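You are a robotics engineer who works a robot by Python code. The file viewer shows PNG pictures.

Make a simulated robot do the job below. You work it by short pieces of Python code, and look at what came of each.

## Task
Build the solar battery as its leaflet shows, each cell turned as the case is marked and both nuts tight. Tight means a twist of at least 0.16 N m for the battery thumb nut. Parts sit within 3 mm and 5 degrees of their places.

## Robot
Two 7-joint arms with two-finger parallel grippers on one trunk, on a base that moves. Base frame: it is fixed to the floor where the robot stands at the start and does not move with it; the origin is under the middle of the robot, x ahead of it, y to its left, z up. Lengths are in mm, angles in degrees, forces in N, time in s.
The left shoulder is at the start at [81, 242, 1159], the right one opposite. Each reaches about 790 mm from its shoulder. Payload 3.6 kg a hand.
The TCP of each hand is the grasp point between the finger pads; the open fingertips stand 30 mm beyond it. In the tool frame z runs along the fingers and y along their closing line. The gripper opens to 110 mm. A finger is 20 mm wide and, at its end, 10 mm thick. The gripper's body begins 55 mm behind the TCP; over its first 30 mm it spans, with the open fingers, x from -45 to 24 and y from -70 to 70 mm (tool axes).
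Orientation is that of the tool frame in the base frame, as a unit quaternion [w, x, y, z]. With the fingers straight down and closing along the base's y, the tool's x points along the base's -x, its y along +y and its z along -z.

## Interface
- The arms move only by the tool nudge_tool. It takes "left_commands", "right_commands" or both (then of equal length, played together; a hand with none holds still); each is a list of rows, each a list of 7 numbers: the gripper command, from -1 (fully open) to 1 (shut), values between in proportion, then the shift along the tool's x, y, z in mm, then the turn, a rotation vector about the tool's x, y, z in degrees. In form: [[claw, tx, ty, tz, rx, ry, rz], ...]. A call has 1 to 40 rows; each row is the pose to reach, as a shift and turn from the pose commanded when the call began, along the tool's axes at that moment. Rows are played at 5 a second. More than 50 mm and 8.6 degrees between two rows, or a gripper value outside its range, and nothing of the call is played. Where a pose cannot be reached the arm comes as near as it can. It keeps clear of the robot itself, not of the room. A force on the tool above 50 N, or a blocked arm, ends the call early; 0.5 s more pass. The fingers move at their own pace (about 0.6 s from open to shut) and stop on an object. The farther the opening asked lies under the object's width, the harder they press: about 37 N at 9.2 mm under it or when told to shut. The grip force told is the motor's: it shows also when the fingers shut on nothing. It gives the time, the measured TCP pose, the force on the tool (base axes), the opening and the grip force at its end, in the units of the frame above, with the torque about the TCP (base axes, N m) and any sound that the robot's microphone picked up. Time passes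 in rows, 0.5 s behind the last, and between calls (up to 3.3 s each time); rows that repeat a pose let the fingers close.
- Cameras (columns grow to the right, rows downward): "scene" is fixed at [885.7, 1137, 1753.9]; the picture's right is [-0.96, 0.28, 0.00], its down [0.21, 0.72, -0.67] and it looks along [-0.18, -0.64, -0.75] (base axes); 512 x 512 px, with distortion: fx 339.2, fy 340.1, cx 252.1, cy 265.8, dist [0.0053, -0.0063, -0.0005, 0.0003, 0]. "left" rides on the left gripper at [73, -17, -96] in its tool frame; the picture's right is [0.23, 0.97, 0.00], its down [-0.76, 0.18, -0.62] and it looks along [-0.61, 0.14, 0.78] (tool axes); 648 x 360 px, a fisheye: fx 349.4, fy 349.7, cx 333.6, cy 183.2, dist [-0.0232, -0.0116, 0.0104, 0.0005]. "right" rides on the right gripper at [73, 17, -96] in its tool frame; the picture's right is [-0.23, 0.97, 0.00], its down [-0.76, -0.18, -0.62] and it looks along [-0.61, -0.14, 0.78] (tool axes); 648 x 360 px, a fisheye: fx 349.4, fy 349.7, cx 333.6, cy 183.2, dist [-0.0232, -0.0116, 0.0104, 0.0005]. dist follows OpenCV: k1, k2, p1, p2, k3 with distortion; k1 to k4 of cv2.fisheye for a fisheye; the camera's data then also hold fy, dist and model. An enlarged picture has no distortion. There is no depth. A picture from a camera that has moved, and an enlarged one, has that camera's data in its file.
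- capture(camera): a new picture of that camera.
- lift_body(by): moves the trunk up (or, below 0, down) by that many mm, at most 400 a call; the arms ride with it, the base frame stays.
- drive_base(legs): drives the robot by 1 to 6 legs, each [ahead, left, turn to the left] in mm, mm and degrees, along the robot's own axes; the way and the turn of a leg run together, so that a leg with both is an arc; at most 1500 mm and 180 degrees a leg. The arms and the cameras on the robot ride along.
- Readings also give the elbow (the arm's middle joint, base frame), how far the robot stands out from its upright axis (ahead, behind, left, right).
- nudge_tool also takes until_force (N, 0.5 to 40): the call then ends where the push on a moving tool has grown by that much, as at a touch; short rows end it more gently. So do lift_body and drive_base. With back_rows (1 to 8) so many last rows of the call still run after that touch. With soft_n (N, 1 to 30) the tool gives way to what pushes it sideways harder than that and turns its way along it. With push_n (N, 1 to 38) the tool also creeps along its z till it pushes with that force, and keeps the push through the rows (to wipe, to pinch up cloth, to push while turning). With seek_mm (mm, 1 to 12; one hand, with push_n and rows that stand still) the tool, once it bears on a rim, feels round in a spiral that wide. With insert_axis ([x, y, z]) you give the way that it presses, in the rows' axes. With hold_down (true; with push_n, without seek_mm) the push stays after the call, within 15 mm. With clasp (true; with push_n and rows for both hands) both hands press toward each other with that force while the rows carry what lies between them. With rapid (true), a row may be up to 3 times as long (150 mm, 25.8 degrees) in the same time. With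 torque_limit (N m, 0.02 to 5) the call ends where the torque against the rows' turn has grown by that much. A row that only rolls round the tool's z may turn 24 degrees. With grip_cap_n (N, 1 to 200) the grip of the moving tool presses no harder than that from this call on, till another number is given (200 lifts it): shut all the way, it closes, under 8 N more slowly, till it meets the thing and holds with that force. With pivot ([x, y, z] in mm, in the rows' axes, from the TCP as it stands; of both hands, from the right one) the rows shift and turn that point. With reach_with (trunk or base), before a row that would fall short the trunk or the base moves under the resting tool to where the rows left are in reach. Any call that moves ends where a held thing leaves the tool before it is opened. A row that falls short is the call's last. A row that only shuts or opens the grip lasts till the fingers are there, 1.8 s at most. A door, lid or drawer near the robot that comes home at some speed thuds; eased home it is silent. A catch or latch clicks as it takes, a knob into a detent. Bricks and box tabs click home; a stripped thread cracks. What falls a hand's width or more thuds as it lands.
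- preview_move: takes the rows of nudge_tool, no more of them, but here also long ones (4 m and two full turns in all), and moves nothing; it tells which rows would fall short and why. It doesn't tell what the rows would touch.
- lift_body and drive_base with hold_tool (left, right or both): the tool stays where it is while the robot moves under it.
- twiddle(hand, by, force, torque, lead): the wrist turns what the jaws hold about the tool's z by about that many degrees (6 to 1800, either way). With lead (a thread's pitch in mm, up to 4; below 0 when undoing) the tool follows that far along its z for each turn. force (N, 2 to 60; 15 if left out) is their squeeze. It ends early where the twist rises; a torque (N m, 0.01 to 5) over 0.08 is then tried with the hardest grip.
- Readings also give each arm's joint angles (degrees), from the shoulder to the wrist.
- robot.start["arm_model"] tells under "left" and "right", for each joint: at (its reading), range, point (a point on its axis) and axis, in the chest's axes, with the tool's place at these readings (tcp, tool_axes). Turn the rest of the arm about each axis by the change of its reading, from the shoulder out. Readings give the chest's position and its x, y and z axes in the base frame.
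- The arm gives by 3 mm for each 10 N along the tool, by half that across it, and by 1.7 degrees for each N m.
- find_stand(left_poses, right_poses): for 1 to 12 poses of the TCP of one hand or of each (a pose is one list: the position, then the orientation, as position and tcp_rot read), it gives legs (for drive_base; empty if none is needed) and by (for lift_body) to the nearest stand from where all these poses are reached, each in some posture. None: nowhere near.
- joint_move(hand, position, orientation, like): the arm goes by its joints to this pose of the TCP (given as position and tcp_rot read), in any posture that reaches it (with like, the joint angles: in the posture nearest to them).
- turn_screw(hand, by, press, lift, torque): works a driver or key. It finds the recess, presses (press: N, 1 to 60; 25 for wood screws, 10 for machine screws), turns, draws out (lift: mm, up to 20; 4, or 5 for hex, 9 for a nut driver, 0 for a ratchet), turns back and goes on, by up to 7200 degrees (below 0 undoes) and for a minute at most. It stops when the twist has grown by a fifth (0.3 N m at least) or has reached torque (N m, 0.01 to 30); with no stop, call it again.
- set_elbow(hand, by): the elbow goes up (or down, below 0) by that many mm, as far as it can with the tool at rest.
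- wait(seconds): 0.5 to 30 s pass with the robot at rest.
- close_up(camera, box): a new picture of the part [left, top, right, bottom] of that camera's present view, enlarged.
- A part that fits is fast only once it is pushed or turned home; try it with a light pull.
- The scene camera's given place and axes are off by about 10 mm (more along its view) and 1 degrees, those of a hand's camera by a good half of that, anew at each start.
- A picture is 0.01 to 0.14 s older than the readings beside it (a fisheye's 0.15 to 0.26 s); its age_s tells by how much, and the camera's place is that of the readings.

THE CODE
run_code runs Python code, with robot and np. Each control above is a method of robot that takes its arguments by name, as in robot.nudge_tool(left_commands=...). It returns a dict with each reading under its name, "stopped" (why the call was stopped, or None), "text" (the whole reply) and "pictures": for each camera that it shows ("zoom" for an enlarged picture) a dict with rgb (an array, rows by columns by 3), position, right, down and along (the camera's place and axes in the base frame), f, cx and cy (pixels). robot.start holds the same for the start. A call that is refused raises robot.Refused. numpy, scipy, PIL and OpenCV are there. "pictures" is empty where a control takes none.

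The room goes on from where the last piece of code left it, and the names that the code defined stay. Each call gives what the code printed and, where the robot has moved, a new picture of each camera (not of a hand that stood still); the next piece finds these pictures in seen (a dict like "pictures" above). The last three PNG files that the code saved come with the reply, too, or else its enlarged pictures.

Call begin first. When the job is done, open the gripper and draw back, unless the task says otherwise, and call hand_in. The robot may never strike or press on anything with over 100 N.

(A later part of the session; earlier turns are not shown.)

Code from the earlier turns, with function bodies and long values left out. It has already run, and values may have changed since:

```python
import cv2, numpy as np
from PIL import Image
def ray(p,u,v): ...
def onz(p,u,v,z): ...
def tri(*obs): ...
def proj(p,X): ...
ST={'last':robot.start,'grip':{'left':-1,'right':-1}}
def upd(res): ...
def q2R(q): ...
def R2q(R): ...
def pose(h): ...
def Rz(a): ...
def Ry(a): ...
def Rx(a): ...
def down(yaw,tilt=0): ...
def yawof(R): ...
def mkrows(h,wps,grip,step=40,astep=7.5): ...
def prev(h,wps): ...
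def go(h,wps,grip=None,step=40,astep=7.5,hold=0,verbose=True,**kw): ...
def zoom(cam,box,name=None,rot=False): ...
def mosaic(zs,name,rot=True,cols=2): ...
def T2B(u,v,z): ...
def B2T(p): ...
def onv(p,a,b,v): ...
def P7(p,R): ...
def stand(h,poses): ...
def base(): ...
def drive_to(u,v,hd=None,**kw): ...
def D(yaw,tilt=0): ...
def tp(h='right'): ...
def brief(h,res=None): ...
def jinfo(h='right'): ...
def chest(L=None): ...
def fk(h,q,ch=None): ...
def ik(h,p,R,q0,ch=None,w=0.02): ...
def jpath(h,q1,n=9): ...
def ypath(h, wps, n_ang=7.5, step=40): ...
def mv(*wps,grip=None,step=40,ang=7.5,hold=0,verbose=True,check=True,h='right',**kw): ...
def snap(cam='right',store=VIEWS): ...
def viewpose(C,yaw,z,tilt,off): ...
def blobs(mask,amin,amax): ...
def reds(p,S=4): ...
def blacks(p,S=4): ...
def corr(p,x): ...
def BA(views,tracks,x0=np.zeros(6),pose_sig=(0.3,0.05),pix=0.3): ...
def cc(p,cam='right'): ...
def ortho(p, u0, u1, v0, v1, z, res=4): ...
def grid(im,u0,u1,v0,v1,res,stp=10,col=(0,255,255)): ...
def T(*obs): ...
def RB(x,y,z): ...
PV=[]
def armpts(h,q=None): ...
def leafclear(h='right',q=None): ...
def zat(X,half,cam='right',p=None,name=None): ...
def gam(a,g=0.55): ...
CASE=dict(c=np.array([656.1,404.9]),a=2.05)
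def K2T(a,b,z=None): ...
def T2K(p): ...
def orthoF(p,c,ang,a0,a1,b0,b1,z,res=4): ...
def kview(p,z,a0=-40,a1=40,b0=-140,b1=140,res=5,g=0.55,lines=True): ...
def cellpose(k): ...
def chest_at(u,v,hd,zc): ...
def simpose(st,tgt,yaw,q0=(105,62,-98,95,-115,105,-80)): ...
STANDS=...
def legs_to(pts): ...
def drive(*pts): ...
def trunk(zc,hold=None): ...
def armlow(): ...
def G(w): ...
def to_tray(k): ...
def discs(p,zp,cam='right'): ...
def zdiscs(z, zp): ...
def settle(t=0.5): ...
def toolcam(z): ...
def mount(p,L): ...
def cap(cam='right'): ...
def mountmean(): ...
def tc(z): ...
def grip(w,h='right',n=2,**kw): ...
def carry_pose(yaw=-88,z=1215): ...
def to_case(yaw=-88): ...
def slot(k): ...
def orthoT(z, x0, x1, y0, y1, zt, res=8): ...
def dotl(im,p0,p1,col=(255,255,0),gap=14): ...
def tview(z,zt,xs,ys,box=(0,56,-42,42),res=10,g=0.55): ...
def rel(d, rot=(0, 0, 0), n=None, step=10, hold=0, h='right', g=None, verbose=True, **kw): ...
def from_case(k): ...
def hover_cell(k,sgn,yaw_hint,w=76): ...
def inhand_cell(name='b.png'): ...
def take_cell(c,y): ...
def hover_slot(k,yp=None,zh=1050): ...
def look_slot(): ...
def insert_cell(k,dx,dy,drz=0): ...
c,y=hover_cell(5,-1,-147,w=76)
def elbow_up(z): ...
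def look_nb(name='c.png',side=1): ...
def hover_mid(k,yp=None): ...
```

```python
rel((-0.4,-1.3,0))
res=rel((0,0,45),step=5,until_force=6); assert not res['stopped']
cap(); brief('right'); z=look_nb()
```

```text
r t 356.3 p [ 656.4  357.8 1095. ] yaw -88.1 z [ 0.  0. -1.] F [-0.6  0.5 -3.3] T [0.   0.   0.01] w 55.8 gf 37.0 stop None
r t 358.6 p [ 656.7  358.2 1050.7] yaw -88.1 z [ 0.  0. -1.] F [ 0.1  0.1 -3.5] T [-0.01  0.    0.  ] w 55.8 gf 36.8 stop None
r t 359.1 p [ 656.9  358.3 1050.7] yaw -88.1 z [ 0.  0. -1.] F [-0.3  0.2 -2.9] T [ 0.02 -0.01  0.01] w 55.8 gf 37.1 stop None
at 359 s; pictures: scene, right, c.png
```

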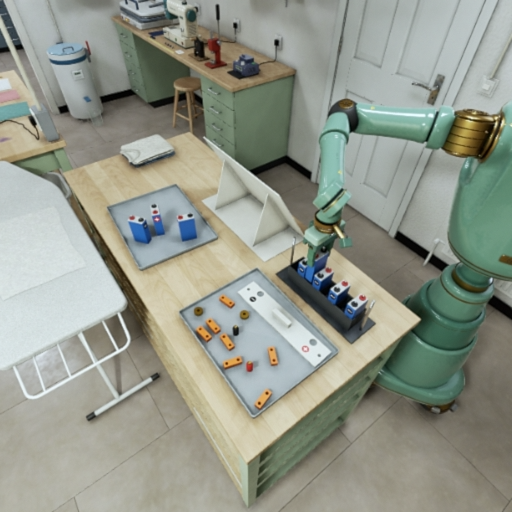

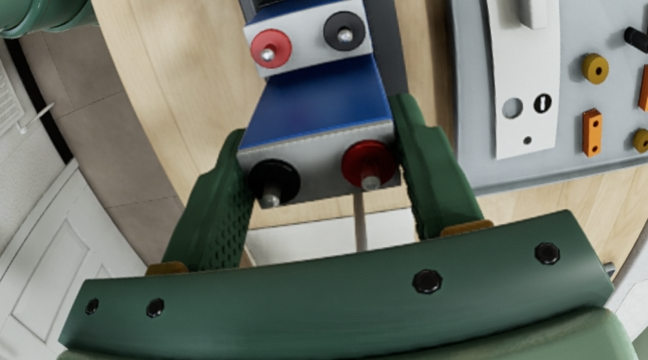

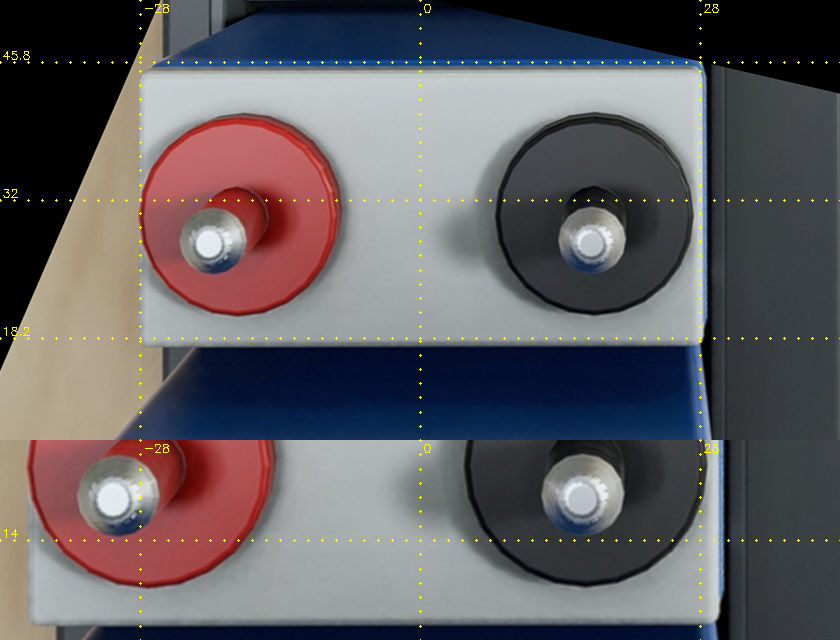

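```python
z=insert_cell(6,-0.3,-0.4)
STANDS[8]=(185,-260,52,1340)
from_case(8); jinfo(); elbow_up(1380)
c,y=hover_cell(8,-1,-105,w=76)
```

```text
r t 359.6 p [ 656.3  357.1 1049.2] yaw -88.1 z [ 0.  0. -1.] F [-0.9  0.4 -3.4] T [0.   0.04 0.02] w 55.8 gf 37.5 stop None
r t 361.3 p [ 657.3  357.9 1030.8] yaw -88.1 z [-0.    0.01 -1.  ] F [ 0.4  1.4 -2.2] T [ 0.13 -0.02 -0.02] w 55.8 gf 37.0 stop None
r t 364.3 p [657.9 359.1 992.7] yaw -88.1 z [-0.  0. -1.] F [ 0.9  1.5 -0.1] T [ 0.1   0.01 -0.06] w 55.8 gf 37.3 stop stopped in row 11 (right hand): the force on the tool changed by as much as was asked; the commanded pose now lies on the row's line, as far along as the tool got
r t 365.0 p [657.2 357.6 990.8] yaw -88.1 z [-0.  0. -1.] F [0.5 0.2 0.7] T [ 0.02 -0.01  0.01] w 75.9 gf 0.0 stop None
r t 366.3 p [ 656.3  357.8 1097.1] yaw -88.0 z [ 0.  0. -1.] F [0.8 0.7 0.2] T [ 0.01 -0.    0.02] w 75.9 gf 0.0 stop None
r t 366.8 p [ 656.3  357.8 1096.6] yaw -88.1 z [ 0.  0. -1.] F [ 0.4  0.4 -0.1] T [-0.   -0.01  0.02] w 75.9 gf 0.0 stop None
base [ 185.3 -258.1   51.3] t 376.8 stop None
r t 376.8 p [ 886.1 -182.  1214.3] yaw -66.3 z [ 0. -0. -1.] F [ 0.5 -0.2 -0.9] T [0.02 0.03 0.01] w 75.9 gf 0.0 stop None
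  joints [109.9, 60.8, -102.2, 68.1, -123.3, 117.8, -95.2] elbow [ 707. -409. 1374.] chest [ 199. -245. 1328.] None
r t 379.3 p [ 856.   -82.3 1075.1] yaw -105.1 z [ 0. -0. -1.] F [-0.6 -0.7  0.5] T [0.   0.01 0.02] w 75.9 gf 0.0 stop None
  joints [86.7, 46.8, -91.3, 60.4, -121.6, 99.6, -40.6] elbow [ 710. -327. 1303.] chest [ 200. -245. 1330.] None
clear (167, 148)
shift [array([ 1.58, -1.1 ]), array([1.58, 0.43])]
at 379 s; pictures: scene, right, left, d.png, a.png
```

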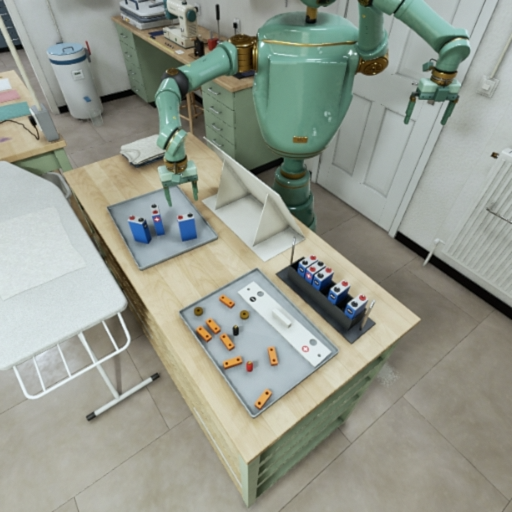

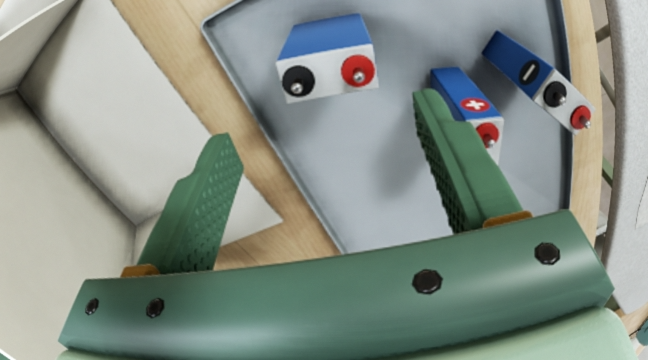

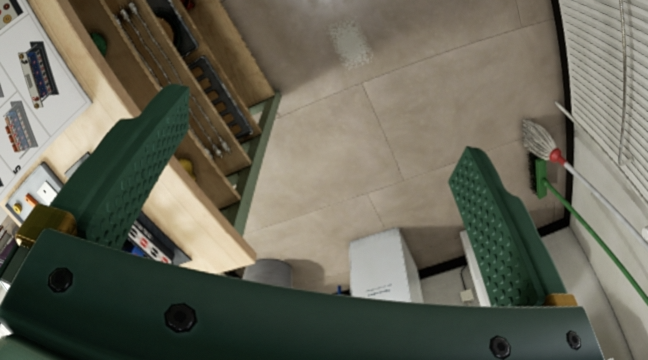

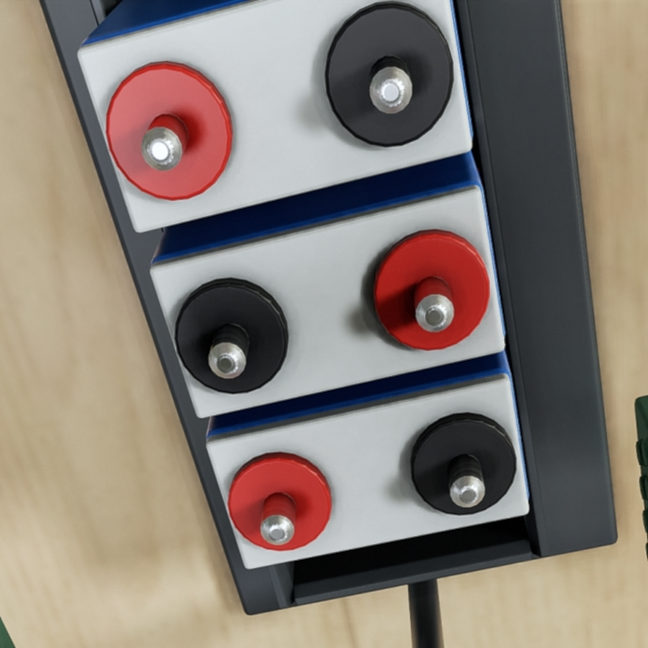

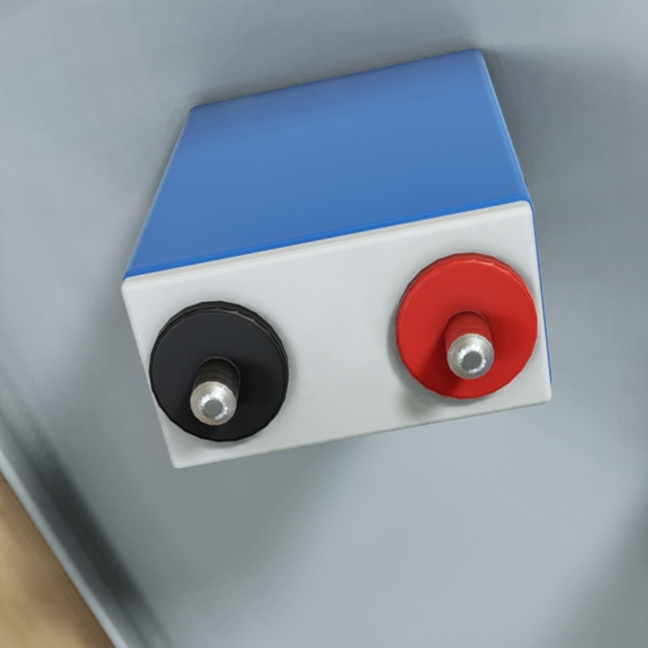

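```python
z=take_cell(c,y)
to_case(); z=hover_mid(4)
```

```text
r t 383.6 p [859.4 -81.6 987.8] yaw -107.1 z [ 0. -0. -1.] F [-0.8 -0.1  0. ] T [-0.06 -0.02  0.  ] w 75.9 gf 0.0 stop None
  joints [76.5, 41.8, -89.1, 50.7, -119.4, 88.8, -38.5] elbow [ 699. -311. 1257.] chest [ 200. -245. 1330.] None
clear (115, 103)
r t 384.6 p [858.4 -81.3 988.3] yaw -107.1 z [ 0. -0. -1.] F [-0.4  0.  -0.7] T [-0.03  0.02 -0.02] w 55.7 gf 36.6 stop None
r t 385.4 p [ 859.6  -81.5 1023. ] yaw -106.9 z [ 0. -0. -1.] F [-0.1  0.  -2.9] T [0.   0.01 0.02] w 55.7 gf 37.4 stop None
r t 385.9 p [ 859.9  -81.6 1022.6] yaw -107.1 z [ 0. -0. -1.] F [ 0.1 -0.6 -3.5] T [0.01 0.01 0.  ] w 55.7 gf 37.0 stop None
base [121.2 614.9  30.3] t 395.8 stop None
r t 395.8 p [ 801.4  444.3 1215. ] yaw -88.0 z [-0.  0. -1.] F [ 0.1  0.5 -3.7] T [-0.01  0.01 -0.01] w 55.7 gf 37.1 stop None
  joints [102.3, 85.3, -102.4, 113.3, -123.3, 105.2, -67.0] elbow [ 480.  191. 1331.] chest [ 138.  626. 1330.] [240.0, -100.0]
(178, 174)
r t 399.6 p [ 653.9  422.5 1094.2] yaw -88.0 z [ 0. -0. -1.] F [ 0.1 -0.  -3.7] T [ 0.04 -0.04  0.02] w 55.7 gf 37.2 stop None
slot [655.53 420.79]
at 400 s; pictures: scene, right, left, b.png, c.png
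```

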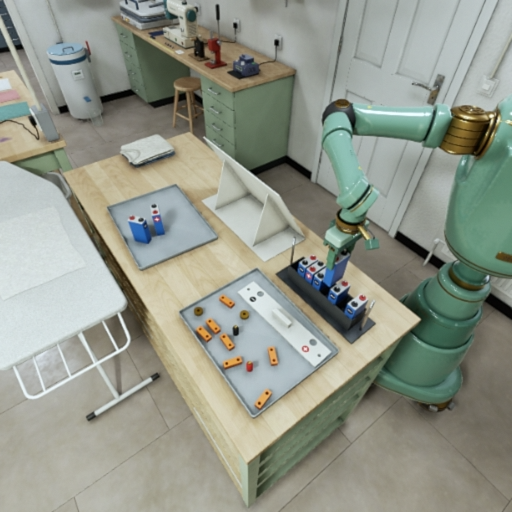

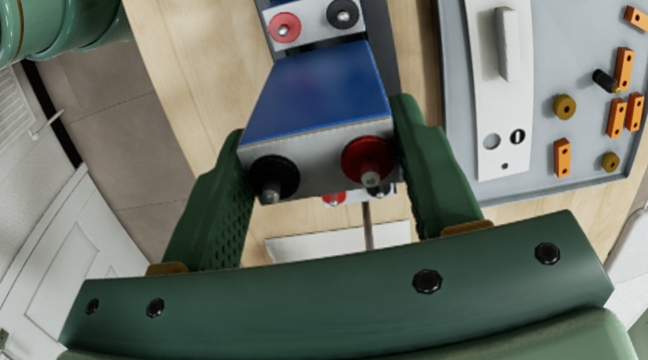

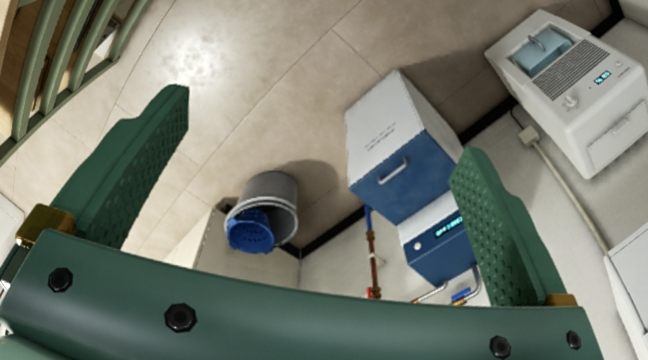

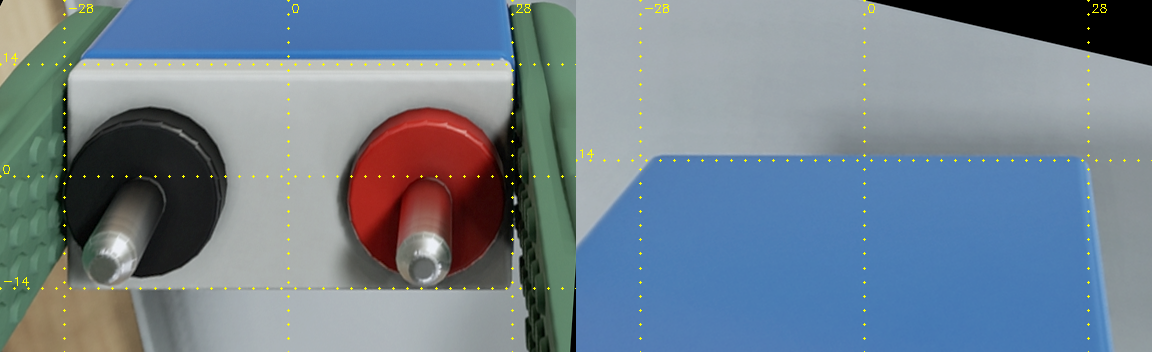

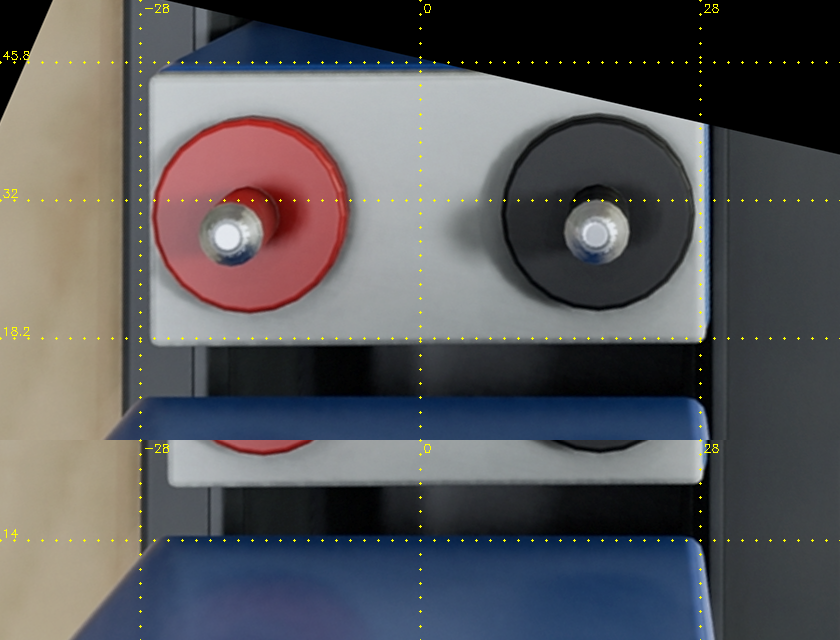

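```python
def insert_mid(k,dx,dy):
    rel((dx,dy,0))
    res=rel((0,0,45),step=5,until_force=6); assert not res['stopped']
    return insert_cell(k,0,0)
z=insert_mid(4,-1.3,0.1)
STANDS[4]=(190,-215,72,1290)
from_case(4); jinfo()
c,y=hover_cell(4,-1,-144,w=76)
```

```text
r t 400.2 p [ 655.8  420.6 1095. ] yaw -88.0 z [ 0. -0. -1.] F [-0.4  0.3 -3.7] T [-0.01  0.   -0.01] w 55.7 gf 37.2 stop None
r t 402.5 p [ 655.3  419.3 1049.3] yaw -87.8 z [ 0.  0. -1.] F [ 0.3 -0.7 -2.7] T [ 0.    0.   -0.01] w 55.7 gf 37.0 stop None
r t 402.7 p [ 655.2  419.3 1049.2] yaw -87.8 z [ 0.  0. -1.] F [ 0.3 -0.1 -2.6] T [ 0.01 -0.    0.  ] w 55.7 gf 37.0 stop None
r t 404.6 p [ 655.9  419.8 1030. ] yaw -88.0 z [ 0.    0.01 -1.  ] F [ 0.6  3.1 -2.8] T [ 0.18  0.02 -0.05] w 55.7 gf 37.8 stop None
r t 407.5 p [654.8 420.2 993.4] yaw -87.8 z [ 0.  0. -1.] F [ 0.5  1.9 -1.2] T [ 0.12  0.01 -0.05] w 55.7 gf 36.9 stop stopped in row 11 (right hand): the force on the tool changed by as much as was asked; the commanded pose now lies on the row's line, as far along as the tool got
r t 408.2 p [654.4 421.  992.8] yaw -87.8 z [ 0.  0. -1.] F [-0.1 -0.1 -0.6] T [-0.01 -0.02 -0.03] w 75.7 gf 0.0 stop None
r t 409.6 p [ 653.   420.  1097.9] yaw -87.8 z [ 0.  0. -1.] F [ 0.2 -0.3  0. ] T [ 0.01  0.02 -0.01] w 75.7 gf 0.0 stop None
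r t 410.1 p [ 652.9  419.9 1097.8] yaw -87.8 z [ 0.  0. -1.] F [-0.6 -0.4  0. ] T [ 0.05 -0.01  0.01] w 75.7 gf 0.0 stop None
base [ 190.9 -215.4   72.5] t 421.3 stop None
r t 422.8 p [ 814.4  112.8 1216.8] yaw -46.0 z [ 0.01 -0.   -1.  ] F [ 0.1  0.6 -0.1] T [0.01 0.01 0.  ] w 75.7 gf 0.0 stop None
  joints [115.9, 60.2, -102.0, 66.9, -127.5, 125.5, -99.9] elbow [ 725. -156. 1348.] chest [ 196. -187. 1292.] None
r t 427.1 p [ 999.4 -166.8 1076.1] yaw -144.2 z [ 0. -0. -1.] F [-0.7  0.1  0.1] T [-0.02  0.01  0.01] w 75.7 gf 0.0 stop None
  joints [99.5, 87.7, -102.0, 47.9, -117.6, 103.0, -35.6] elbow [ 741. -297. 1290.] chest [ 196. -188. 1292.] None
clear (138, 133)
shift [array([ 0.56, -0.37]), array([ 0.85, -0.95])]
at 427 s; pictures: scene, right, left, d.png, a.png
```

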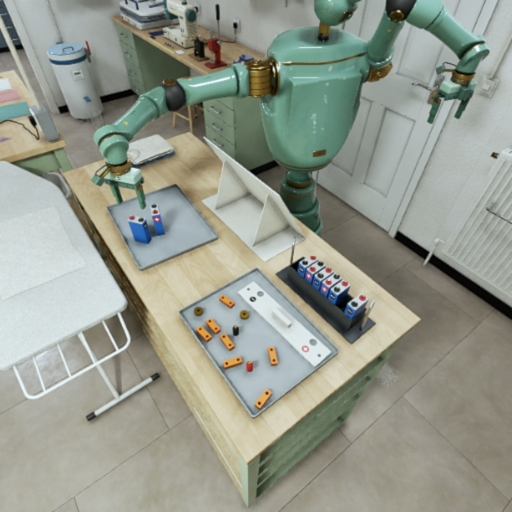

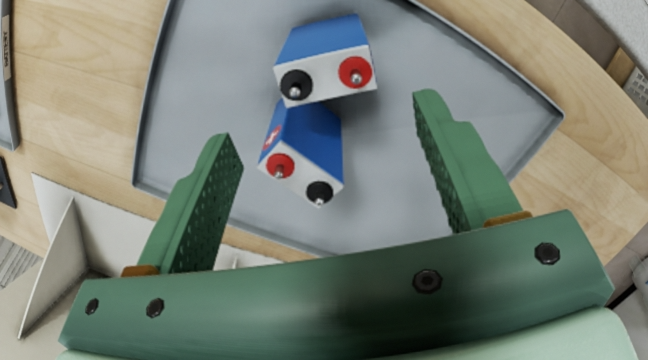

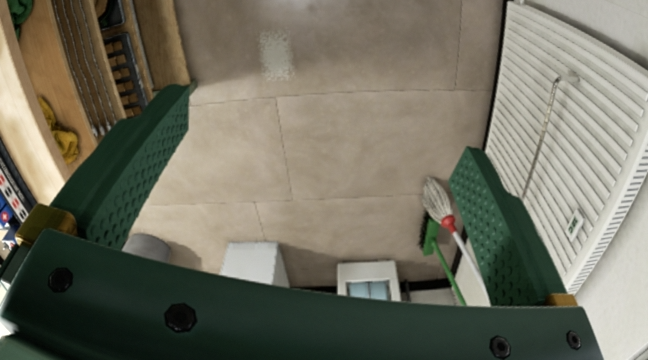

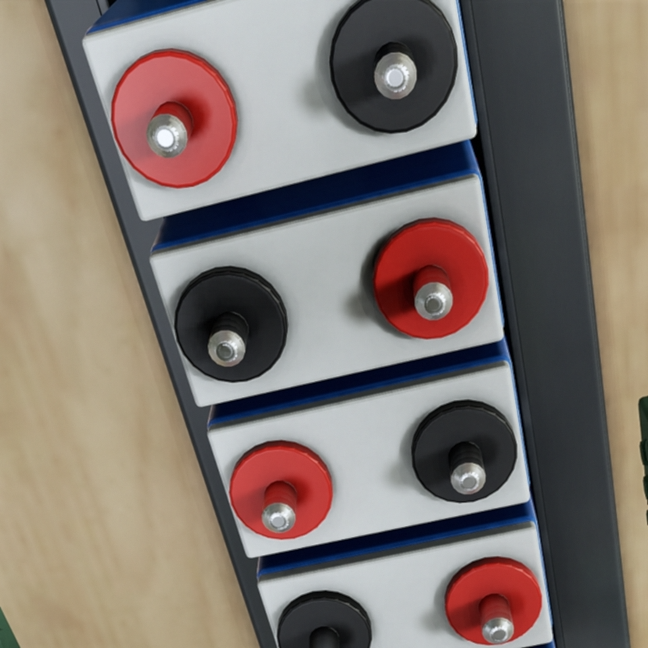

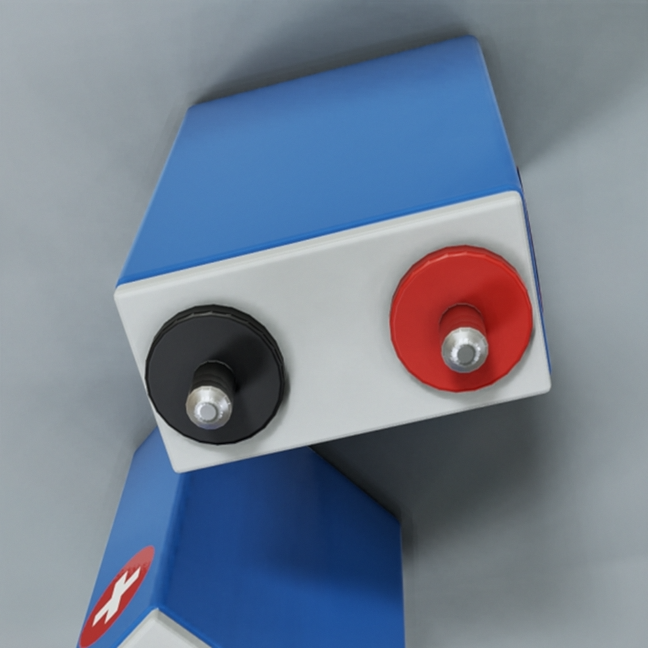

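```python
z=take_cell(c,y)
to_case(); z=hover_mid(2)
```

```text
r t 431.7 p [ 999.4 -169.4  986.6] yaw -143.7 z [ 0. -0. -1.] F [0.4 0.3 0.2] T [ 0.02 -0.01 -0.02] w 75.7 gf 0.0 stop None
  joints [81.7, 82.3, -107.0, 41.2, -92.0, 82.9, -32.6] elbow [ 744. -272. 1266.] chest [ 196. -188. 1292.] None
clear (123, 112)
r t 432.6 p [ 999.1 -169.8  986.2] yaw -143.7 z [ 0. -0. -1.] F [-0.5  0.2  0.1] T [-0.06 -0.02 -0.02] w 55.9 gf 37.0 stop None
r t 433.5 p [1000.1 -169.5 1022.3] yaw -143.7 z [ 0. -0. -1.] F [ 0.4 -0.6 -2.1] T [-0.01 -0.03 -0.02] w 55.9 gf 37.1 stop None
r t 434.0 p [1000.2 -169.4 1022. ] yaw -143.7 z [ 0. -0. -1.] F [-0.  -0.3 -2.7] T [-0.04  0.   -0.01] w 55.9 gf 37.0 stop None
base [114.7 628.6  30. ] t 447.3 stop None
r t 447.3 p [ 794.3  445.1 1216.2] yaw -88.4 z [-0.    0.01 -1.  ] F [-0.3 -0.2 -2.8] T [0.04 0.07 0.01] w 55.9 gf 37.3 stop None
  joints [88.0, 76.0, -85.6, 111.7, -127.0, 109.8, -62.0] elbow [ 505.  234. 1316.] chest [ 131.  638. 1323.] [240.0, -110.0]
(171, 160)
r t 451.8 p [ 653.1  485.6 1093. ] yaw -87.8 z [-0.    0.01 -1.  ] F [-0.6 -0.2 -2.8] T [-0.01  0.    0.01] w 55.9 gf 36.6 stop None
slot [653.24 484.75]
at 452 s; pictures: scene, right, left, b.png, c.png
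```

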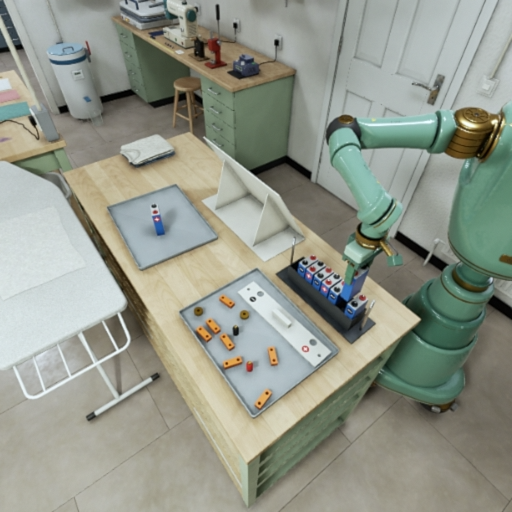

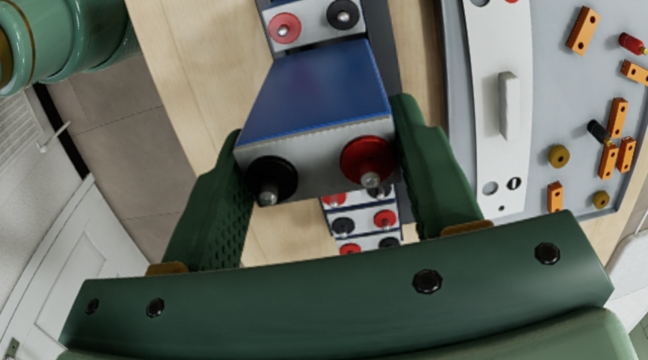

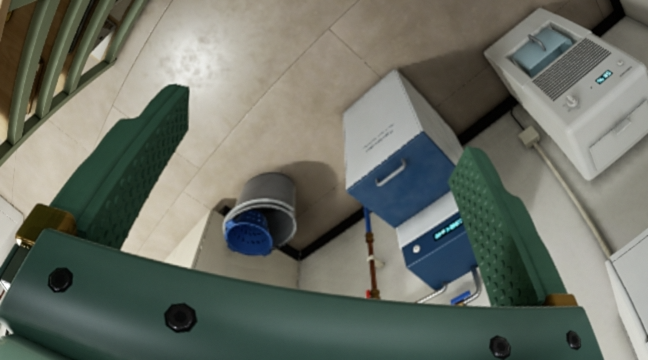

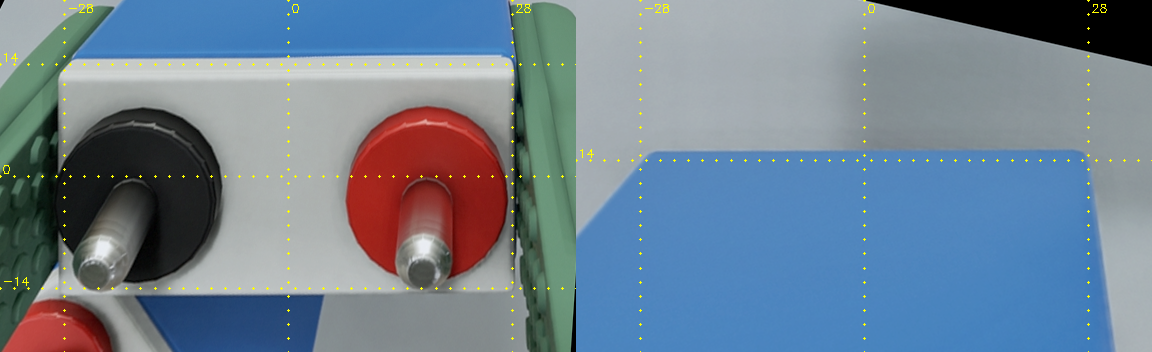

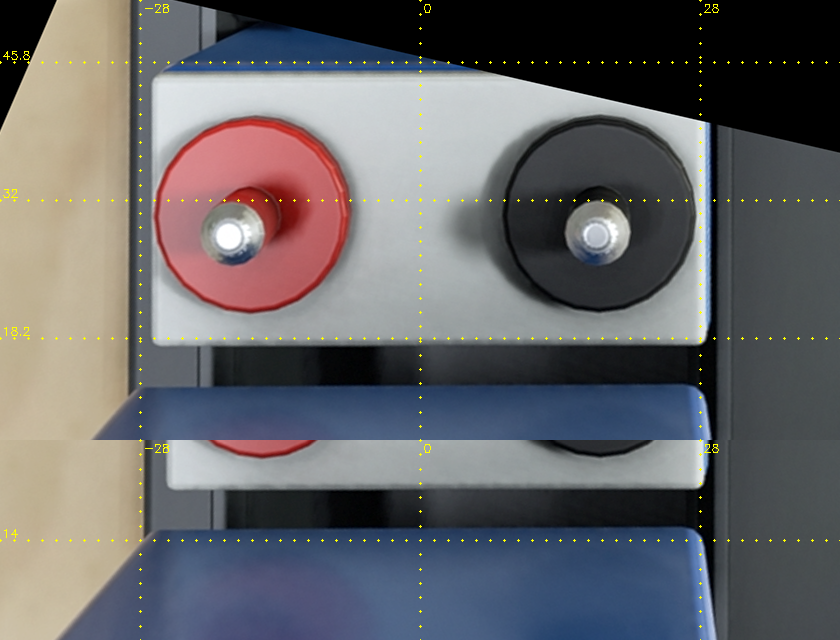

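```python
z=insert_mid(2,-2.0,0.9)
STANDS[3]=(185,-240,56,1330)
from_case(3); jinfo(); elbow_up(1370)
c,y=hover_cell(3,-1,-20,w=76)
```

```text
r t 452.5 p [ 654.   483.1 1093.9] yaw -87.8 z [-0.    0.01 -1.  ] F [-0.3 -0.6 -3.3] T [ 0.02 -0.02  0.01] w 55.9 gf 37.3 stop None
r t 454.8 p [ 653.7  482.7 1047.9] yaw -87.8 z [-0.    0.01 -1.  ] F [ 0.2 -0.5 -3.2] T [-0.05 -0.   -0.01] w 55.9 gf 36.5 stop None
r t 455.0 p [ 653.8  482.8 1047.8] yaw -87.8 z [-0.    0.01 -1.  ] F [-0.4  0.4 -3.5] T [ 0.02 -0.01  0.03] w 55.9 gf 37.5 stop None
r t 456.5 p [ 654.7  485.  1031.6] yaw -87.8 z [-0.    0.01 -1.  ] F [-0.5 -0.3 -2.5] T [-0.05  0.04 -0.01] w 55.9 gf 37.4 stop None
r t 459.1 p [654.1 483.4 991.8] yaw -88.0 z [-0.  0. -1.] F [-2.6 -0.8  4.6] T [-0.11  0.02 -0.04] w 55.9 gf 37.2 stop None
Traceback (most recent call last):
  File "code57", line 2, in <module>
    z=insert_mid(2,-2.0,0.9)
  File "code55", line 5, in insert_mid
    return insert_cell(k,0,0)
  File "code45", line 15, in insert_cell
    res=rel((0,0,42),step=4,until_force=8); assert res['stopped'] and tp()[0][2]<994,'not seated'
                                                   ^^^^^^^^^^^^^^^^^^^^^^^^^^^^^^^^^
AssertionError: not seated
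at 459 s; pictures: scene, right
```

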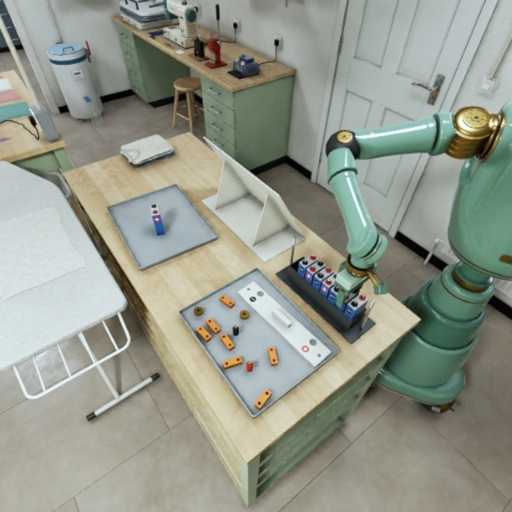

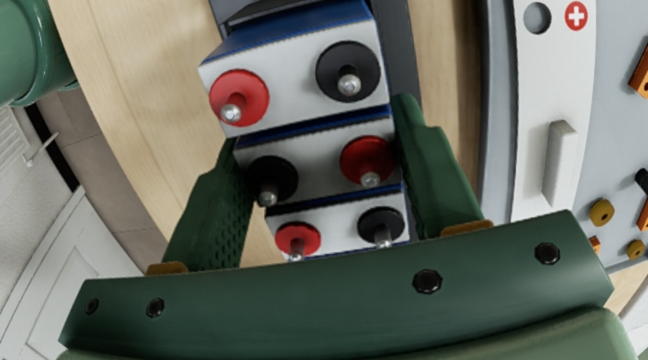

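```python
def insert_cell(k,dx,dy,drz=0):
    if dx or dy or drz: rel((dx,dy,0),(0,0,drz))
    z0=tp()[0][2]
    res=rel((0,0,z0-1030),step=3,until_force=8); assert not res['stopped'],'caught at the rim'
    res=rel((0,0,47),step=4,until_force=8); assert res['stopped'] and tp()[0][2]<995,'not seated'
    grip(76); rel((0,0,-105),step=30); p=cap(); brief('right')
    return zat((*slot(k),985),80,name='d.png',p=p)
rel((0,0,-1.5)); grip(76); rel((0,0,-105),step=30); p=cap(); z=zat((*slot(2),985),80,name='d.png',p=p)
STANDS[3]=(185,-240,56,1330)
from_case(3); jinfo(); elbow_up(1370)
c,y=hover_cell(3,-1,-20,w=76)
```

```text
r t 459.6 p [654.3 483.2 991.9] yaw -87.8 z [-0.    0.01 -1.  ] F [-0.9 -0.2 -1.2] T [-0.08  0.02 -0.02] w 55.9 gf 36.9 stop None
r t 460.3 p [654.  483.4 990.9] yaw -87.8 z [-0.    0.01 -1.  ] F [0.6 0.6 0.1] T [0.01 0.01 0.  ] w 75.7 gf 0.1 stop None
r t 461.6 p [ 654.3  482.4 1096. ] yaw -87.8 z [-0.    0.01 -1.  ] F [-0.6  0.  -0.6] T [0.02 0.02 0.02] w 75.7 gf 0.1 stop None
base [ 179.3 -238.2   55.3] t 471.6 stop None
r t 471.6 p [ 869.9 -103.8 1216.4] yaw -62.8 z [ 0. -0. -1.] F [-0.9  0.5 -0.3] T [-0.02 -0.05 -0.01] w 75.7 gf 0.1 stop None
  joints [103.3, 61.0, -90.1, 68.1, -132.5, 124.5, -98.0] elbow [ 714. -341. 1356.] chest [ 191. -218. 1325.] None
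  joints [112.3, 60.6, -103.2, 68.2, -123.2, 119.0, -95.1] elbow [ 709. -343. 1369.] chest [ 191. -217. 1318.] None
r t 475.1 p [ 925.1 -179.1 1075.2] yaw -19.5 z [-0. -0. -1.] F [-0.1  0.   0.7] T [0.01 0.04 0.03] w 75.7 gf 0.1 stop None
  joints [94.9, 66.5, -104.5, 59.5, -111.4, 94.9, -141.2] elbow [ 713. -371. 1315.] chest [ 192. -217. 1320.] None
clear (204, 161)
shift [array([-0.21, -1.36]), array([-0.26, -1.21])]
at 475 s; pictures: scene, right, left, d.png, a.png
```

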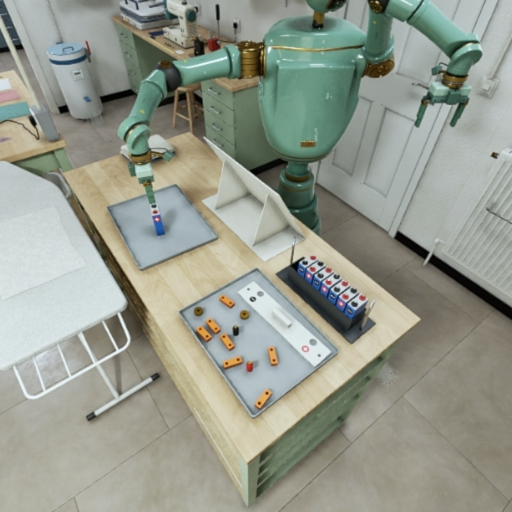

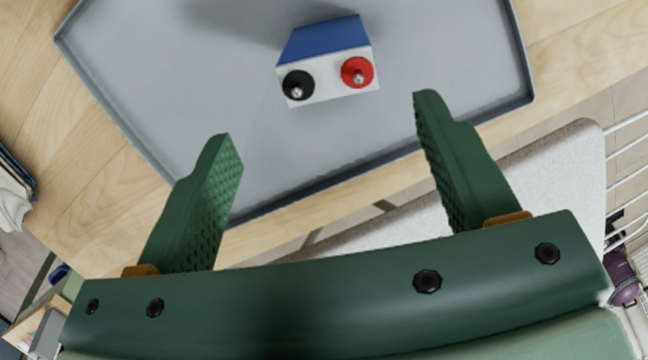

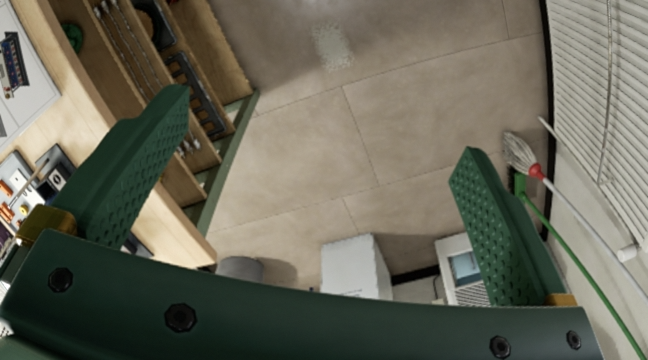

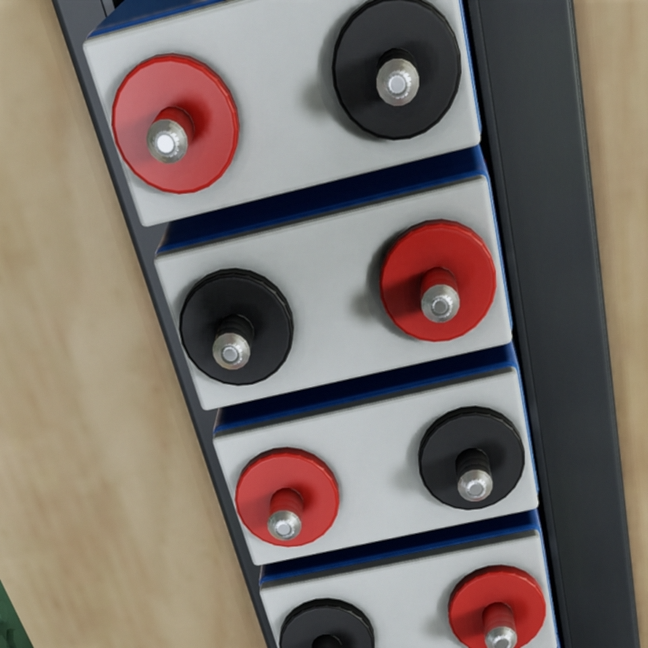

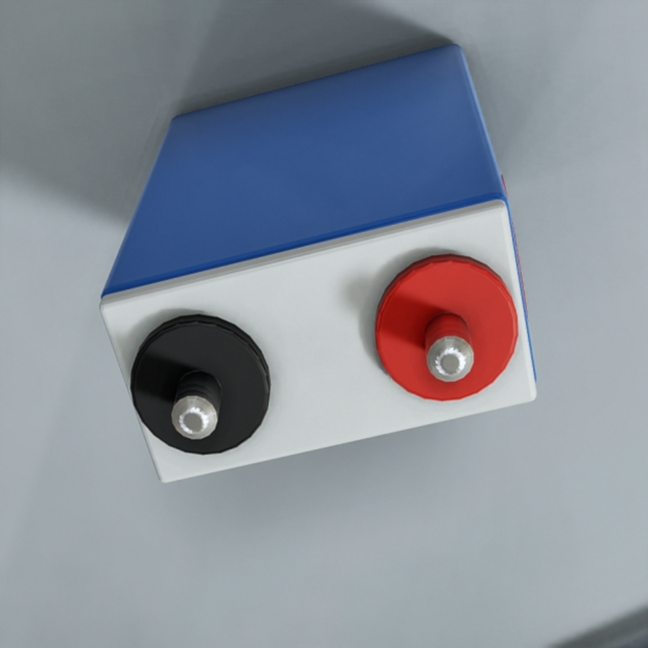

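```python
z=take_cell(c,y)
to_case(); drive((20,)); z=hover_mid(8)
```

```text
r t 479.5 p [ 927.4 -181.7  988.2] yaw -19.5 z [-0. -0. -1.] F [ 0.2 -0.4  0.5] T [ 0.01 -0.04  0.  ] w 75.7 gf 0.0 stop None
  joints [81.1, 61.7, -101.7, 51.6, -103.8, 81.8, -139.7] elbow [ 713. -350. 1276.] chest [ 192. -217. 1320.] None
clear (163, 122)
r t 480.4 p [ 926.3 -181.6  988.2] yaw -20.2 z [-0. -0. -1.] F [-0.2 -0.9  0.3] T [-0.08 -0.   -0.01] w 56.0 gf 36.7 stop None
r t 481.2 p [ 926.1 -181.4 1021.5] yaw -20.2 z [-0. -0. -1.] F [ 1.  -0.6 -3.2] T [ 0.01  0.01 -0.01] w 56.0 gf 36.2 stop None
r t 481.7 p [ 926.4 -180.6 1023.1] yaw -20.2 z [-0. -0. -1.] F [-0.2 -0.2 -3.2] T [ 0.02 -0.02  0.02] w 56.0 gf 37.4 stop None
base [118.  622.6  30.3] t 490.9 stop None
r t 490.9 p [ 796.5  436.  1214.5] yaw -87.7 z [ 0. -0. -1.] F [-0.5 -0.7 -3.5] T [ 0.02 -0.01  0.01] w 56.0 gf 36.4 stop None
base [118.2 624.   19.7] t 492.1 stop None
  joints [103.2, 82.2, -101.7, 98.9, -122.7, 106.6, -89.3] elbow [ 410.  147. 1328.] chest [ 139.  628. 1321.] [260.0, -80.0]
(118, 165)
r t 495.6 p [ 659.2  292.5 1095.2] yaw -87.6 z [-0.  0. -1.] F [-0.5  0.7 -3.8] T [-0.02  0.02  0.02] w 56.0 gf 37.1 stop None
slot [660.11 292.87]
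at 496 s; pictures: scene, right, left, b.png, c.png
```

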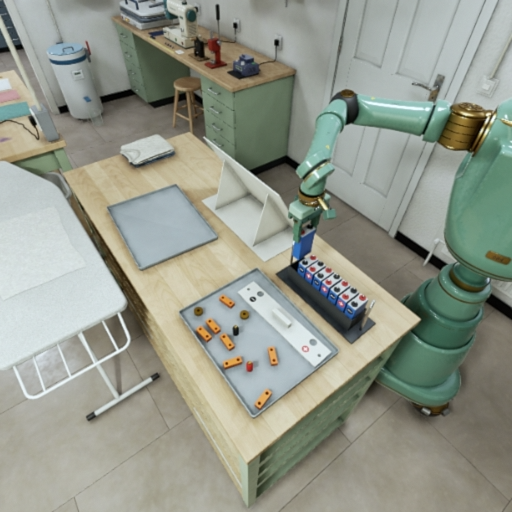

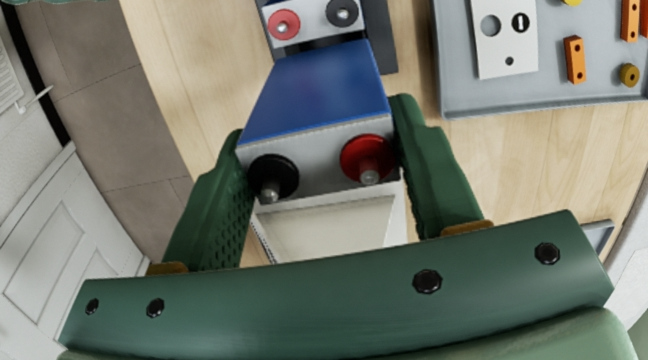

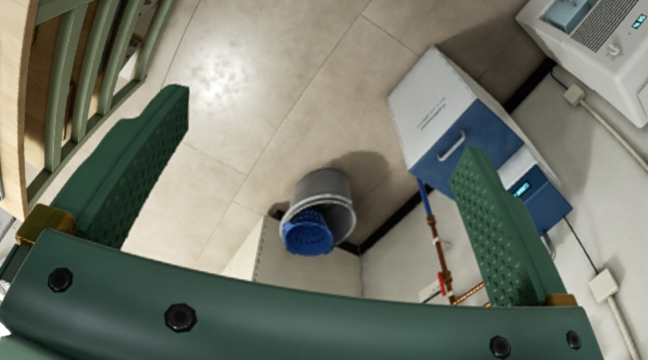

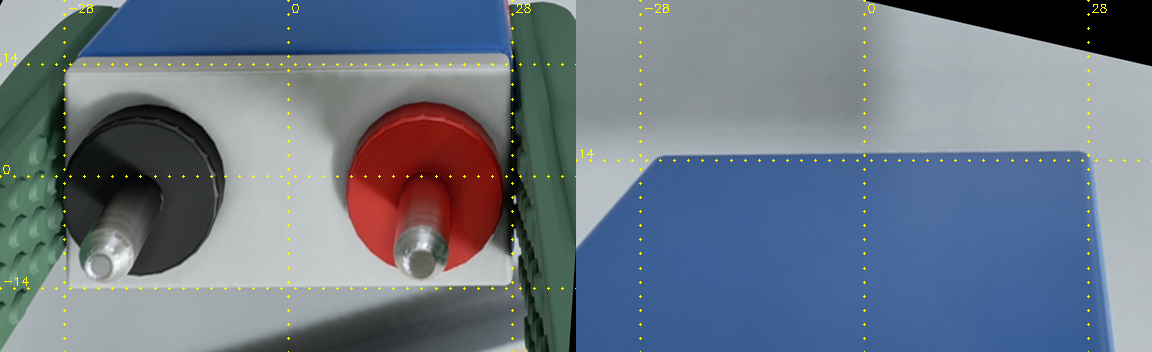

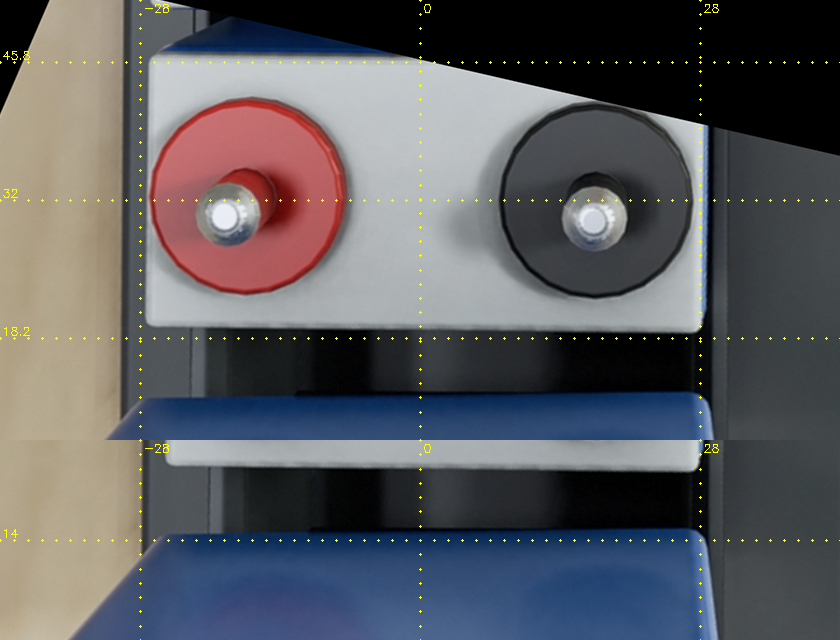

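```python
rel((-0.3,-0.2,0),(0,0,0.9))
z=insert_mid(8,0,0)
mv((600,400,1180,0,-15)); jinfo(); p=cap()
z=zat((656,405,975),130,name='a.png',p=p)
```

```text
r t 496.3 p [ 659.1  293.5 1094.5] yaw -88.7 z [ 0. -0. -1.] F [ 0.1  0.3 -3.2] T [0.02 0.02 0.02] w 56.0 gf 37.1 stop None
r t 496.6 p [ 658.1  291.6 1095. ] yaw -88.5 z [ 0.  0. -1.] F [-0.  -0.4 -3.3] T [ 0.04  0.01 -0.02] w 56.0 gf 37.1 stop None
r t 498.8 p [ 658.7  292.7 1049.5] yaw -88.5 z [ 0. -0. -1.] F [-0.  -0.6 -4.2] T [0.01 0.03 0.  ] w 56.0 gf 36.9 stop None
r t 500.7 p [ 658.1  292.2 1031. ] yaw -88.6 z [ 0.  0. -1.] F [-0.3  0.1 -3.3] T [ 0.01 -0.04  0.  ] w 56.0 gf 37.0 stop None
r t 503.6 p [659.5 291.7 993.2] yaw -88.7 z [ 0.  0. -1.] F [ 0.2  1.6 -0.8] T [ 0.09  0.01 -0.05] w 56.0 gf 36.8 stop stopped in row 12 (right hand): the force on the tool changed by as much as was asked; the commanded pose now lies on the row's line, as far along as the tool got
r t 504.3 p [657.8 293.2 992.4] yaw -88.7 z [-0. -0. -1.] F [-0.4 -0.1 -0.2] T [ 0.01 -0.03 -0.01] w 75.9 gf 0.0 stop None
r t 505.7 p [ 657.7  292.  1098.1] yaw -88.6 z [ 0.   -0.01 -1.  ] F [ 1.1 -0.5 -1. ] T [-0.01 -0.03  0.  ] w 75.9 gf 0.1 stop None
r t 506.2 p [ 657.7  292.1 1097.9] yaw -88.6 z [ 0. -0. -1.] F [ 0.1 -0.4  0.3] T [ 0.   -0.02  0.02] w 75.9 gf 0.0 stop None
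r t 509.0 p [ 599.6  399.5 1181.1] yaw 0.1 z [-0.26  0.01 -0.97] F [-0.7  0.2 -0.1] T [-0.03  0.01 -0.01] w 75.9 gf 0.0 stop None
  joints [106.1, 70.7, -98.5, 105.0, -117.0, 126.1, -169.1] elbow [ 455.  181. 1350.] chest [ 137.  628. 1325.] [360.0, 0.0]
at 509 s; pictures: scene, right, d.png, a.png
```

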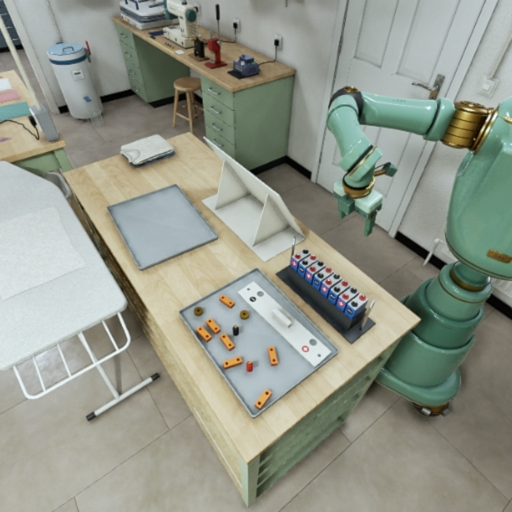

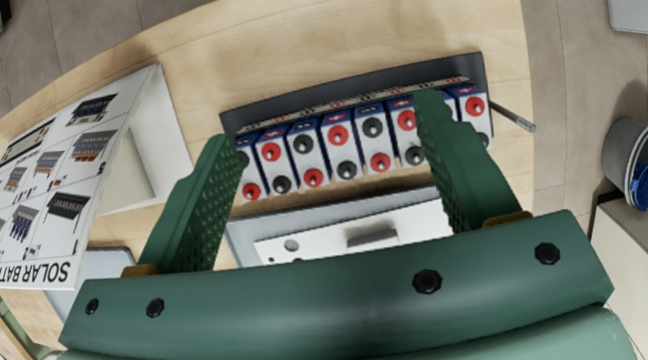

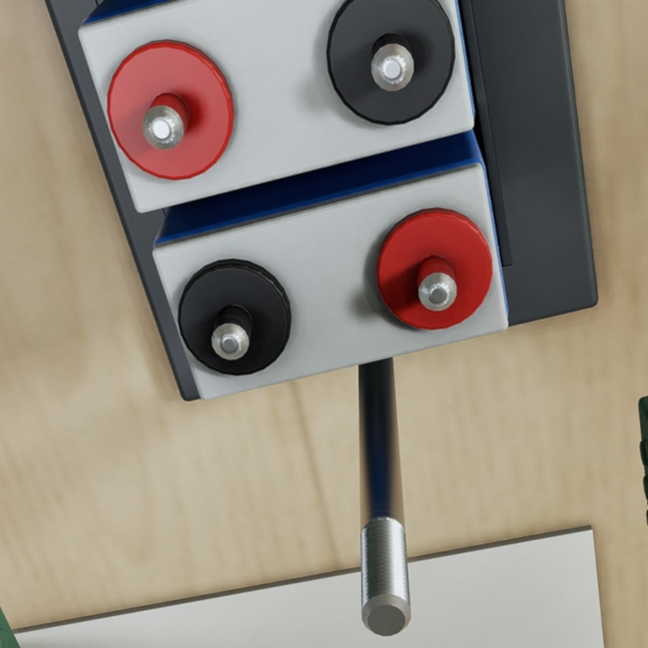

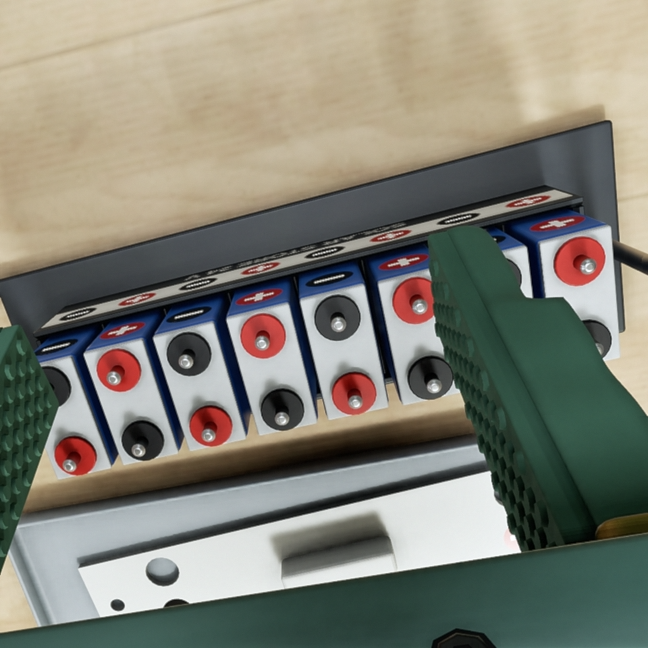

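```python
print('bar holes',T((PV[0],363,35),(PV[2],250,106)),T((PV[0],354,58),(PV[2],273,113)))
print('nut',T((PV[0],372,175),(PV[2],394,93)))
print('red post',T((PV[0],425,40),(PV[2],247,47)),'black',T((PV[0],416,147),(PV[2],356,51)))
print('lid hole',T((PV[0],257,8),(PV[2],231,202)),T((PV[0],252,41),(PV[2],261,207)))
box=(730,1070,150,590)
Image.fromarray(np.hstack([grid(ortho(cc(p_),*box,899,2),*box,2,20) for p_ in (PV[0],PV[2])])).save('a.png')
```

```text
bar holes (array([918.5, 474.7, 905.3]), array([0.7, 0.7])) (array([903.6, 451.3, 901.2]), array([0.4, 0.4]))
nut (array([897.6, 314.2, 903.6]), array([0.3, 0.3]))
red post (array([983. , 457.3, 918.7]), array([0.2, 0.2])) black (array([950.4, 345.3, 930.4]), array([1.1, 1.1]))
lid hole (array([807.6, 536.5, 898.6]), array([0.6, 0.6])) (array([792.9, 499.3, 896.6]), array([0.2, 0.2]))
at 509 s; pictures: a.png
```

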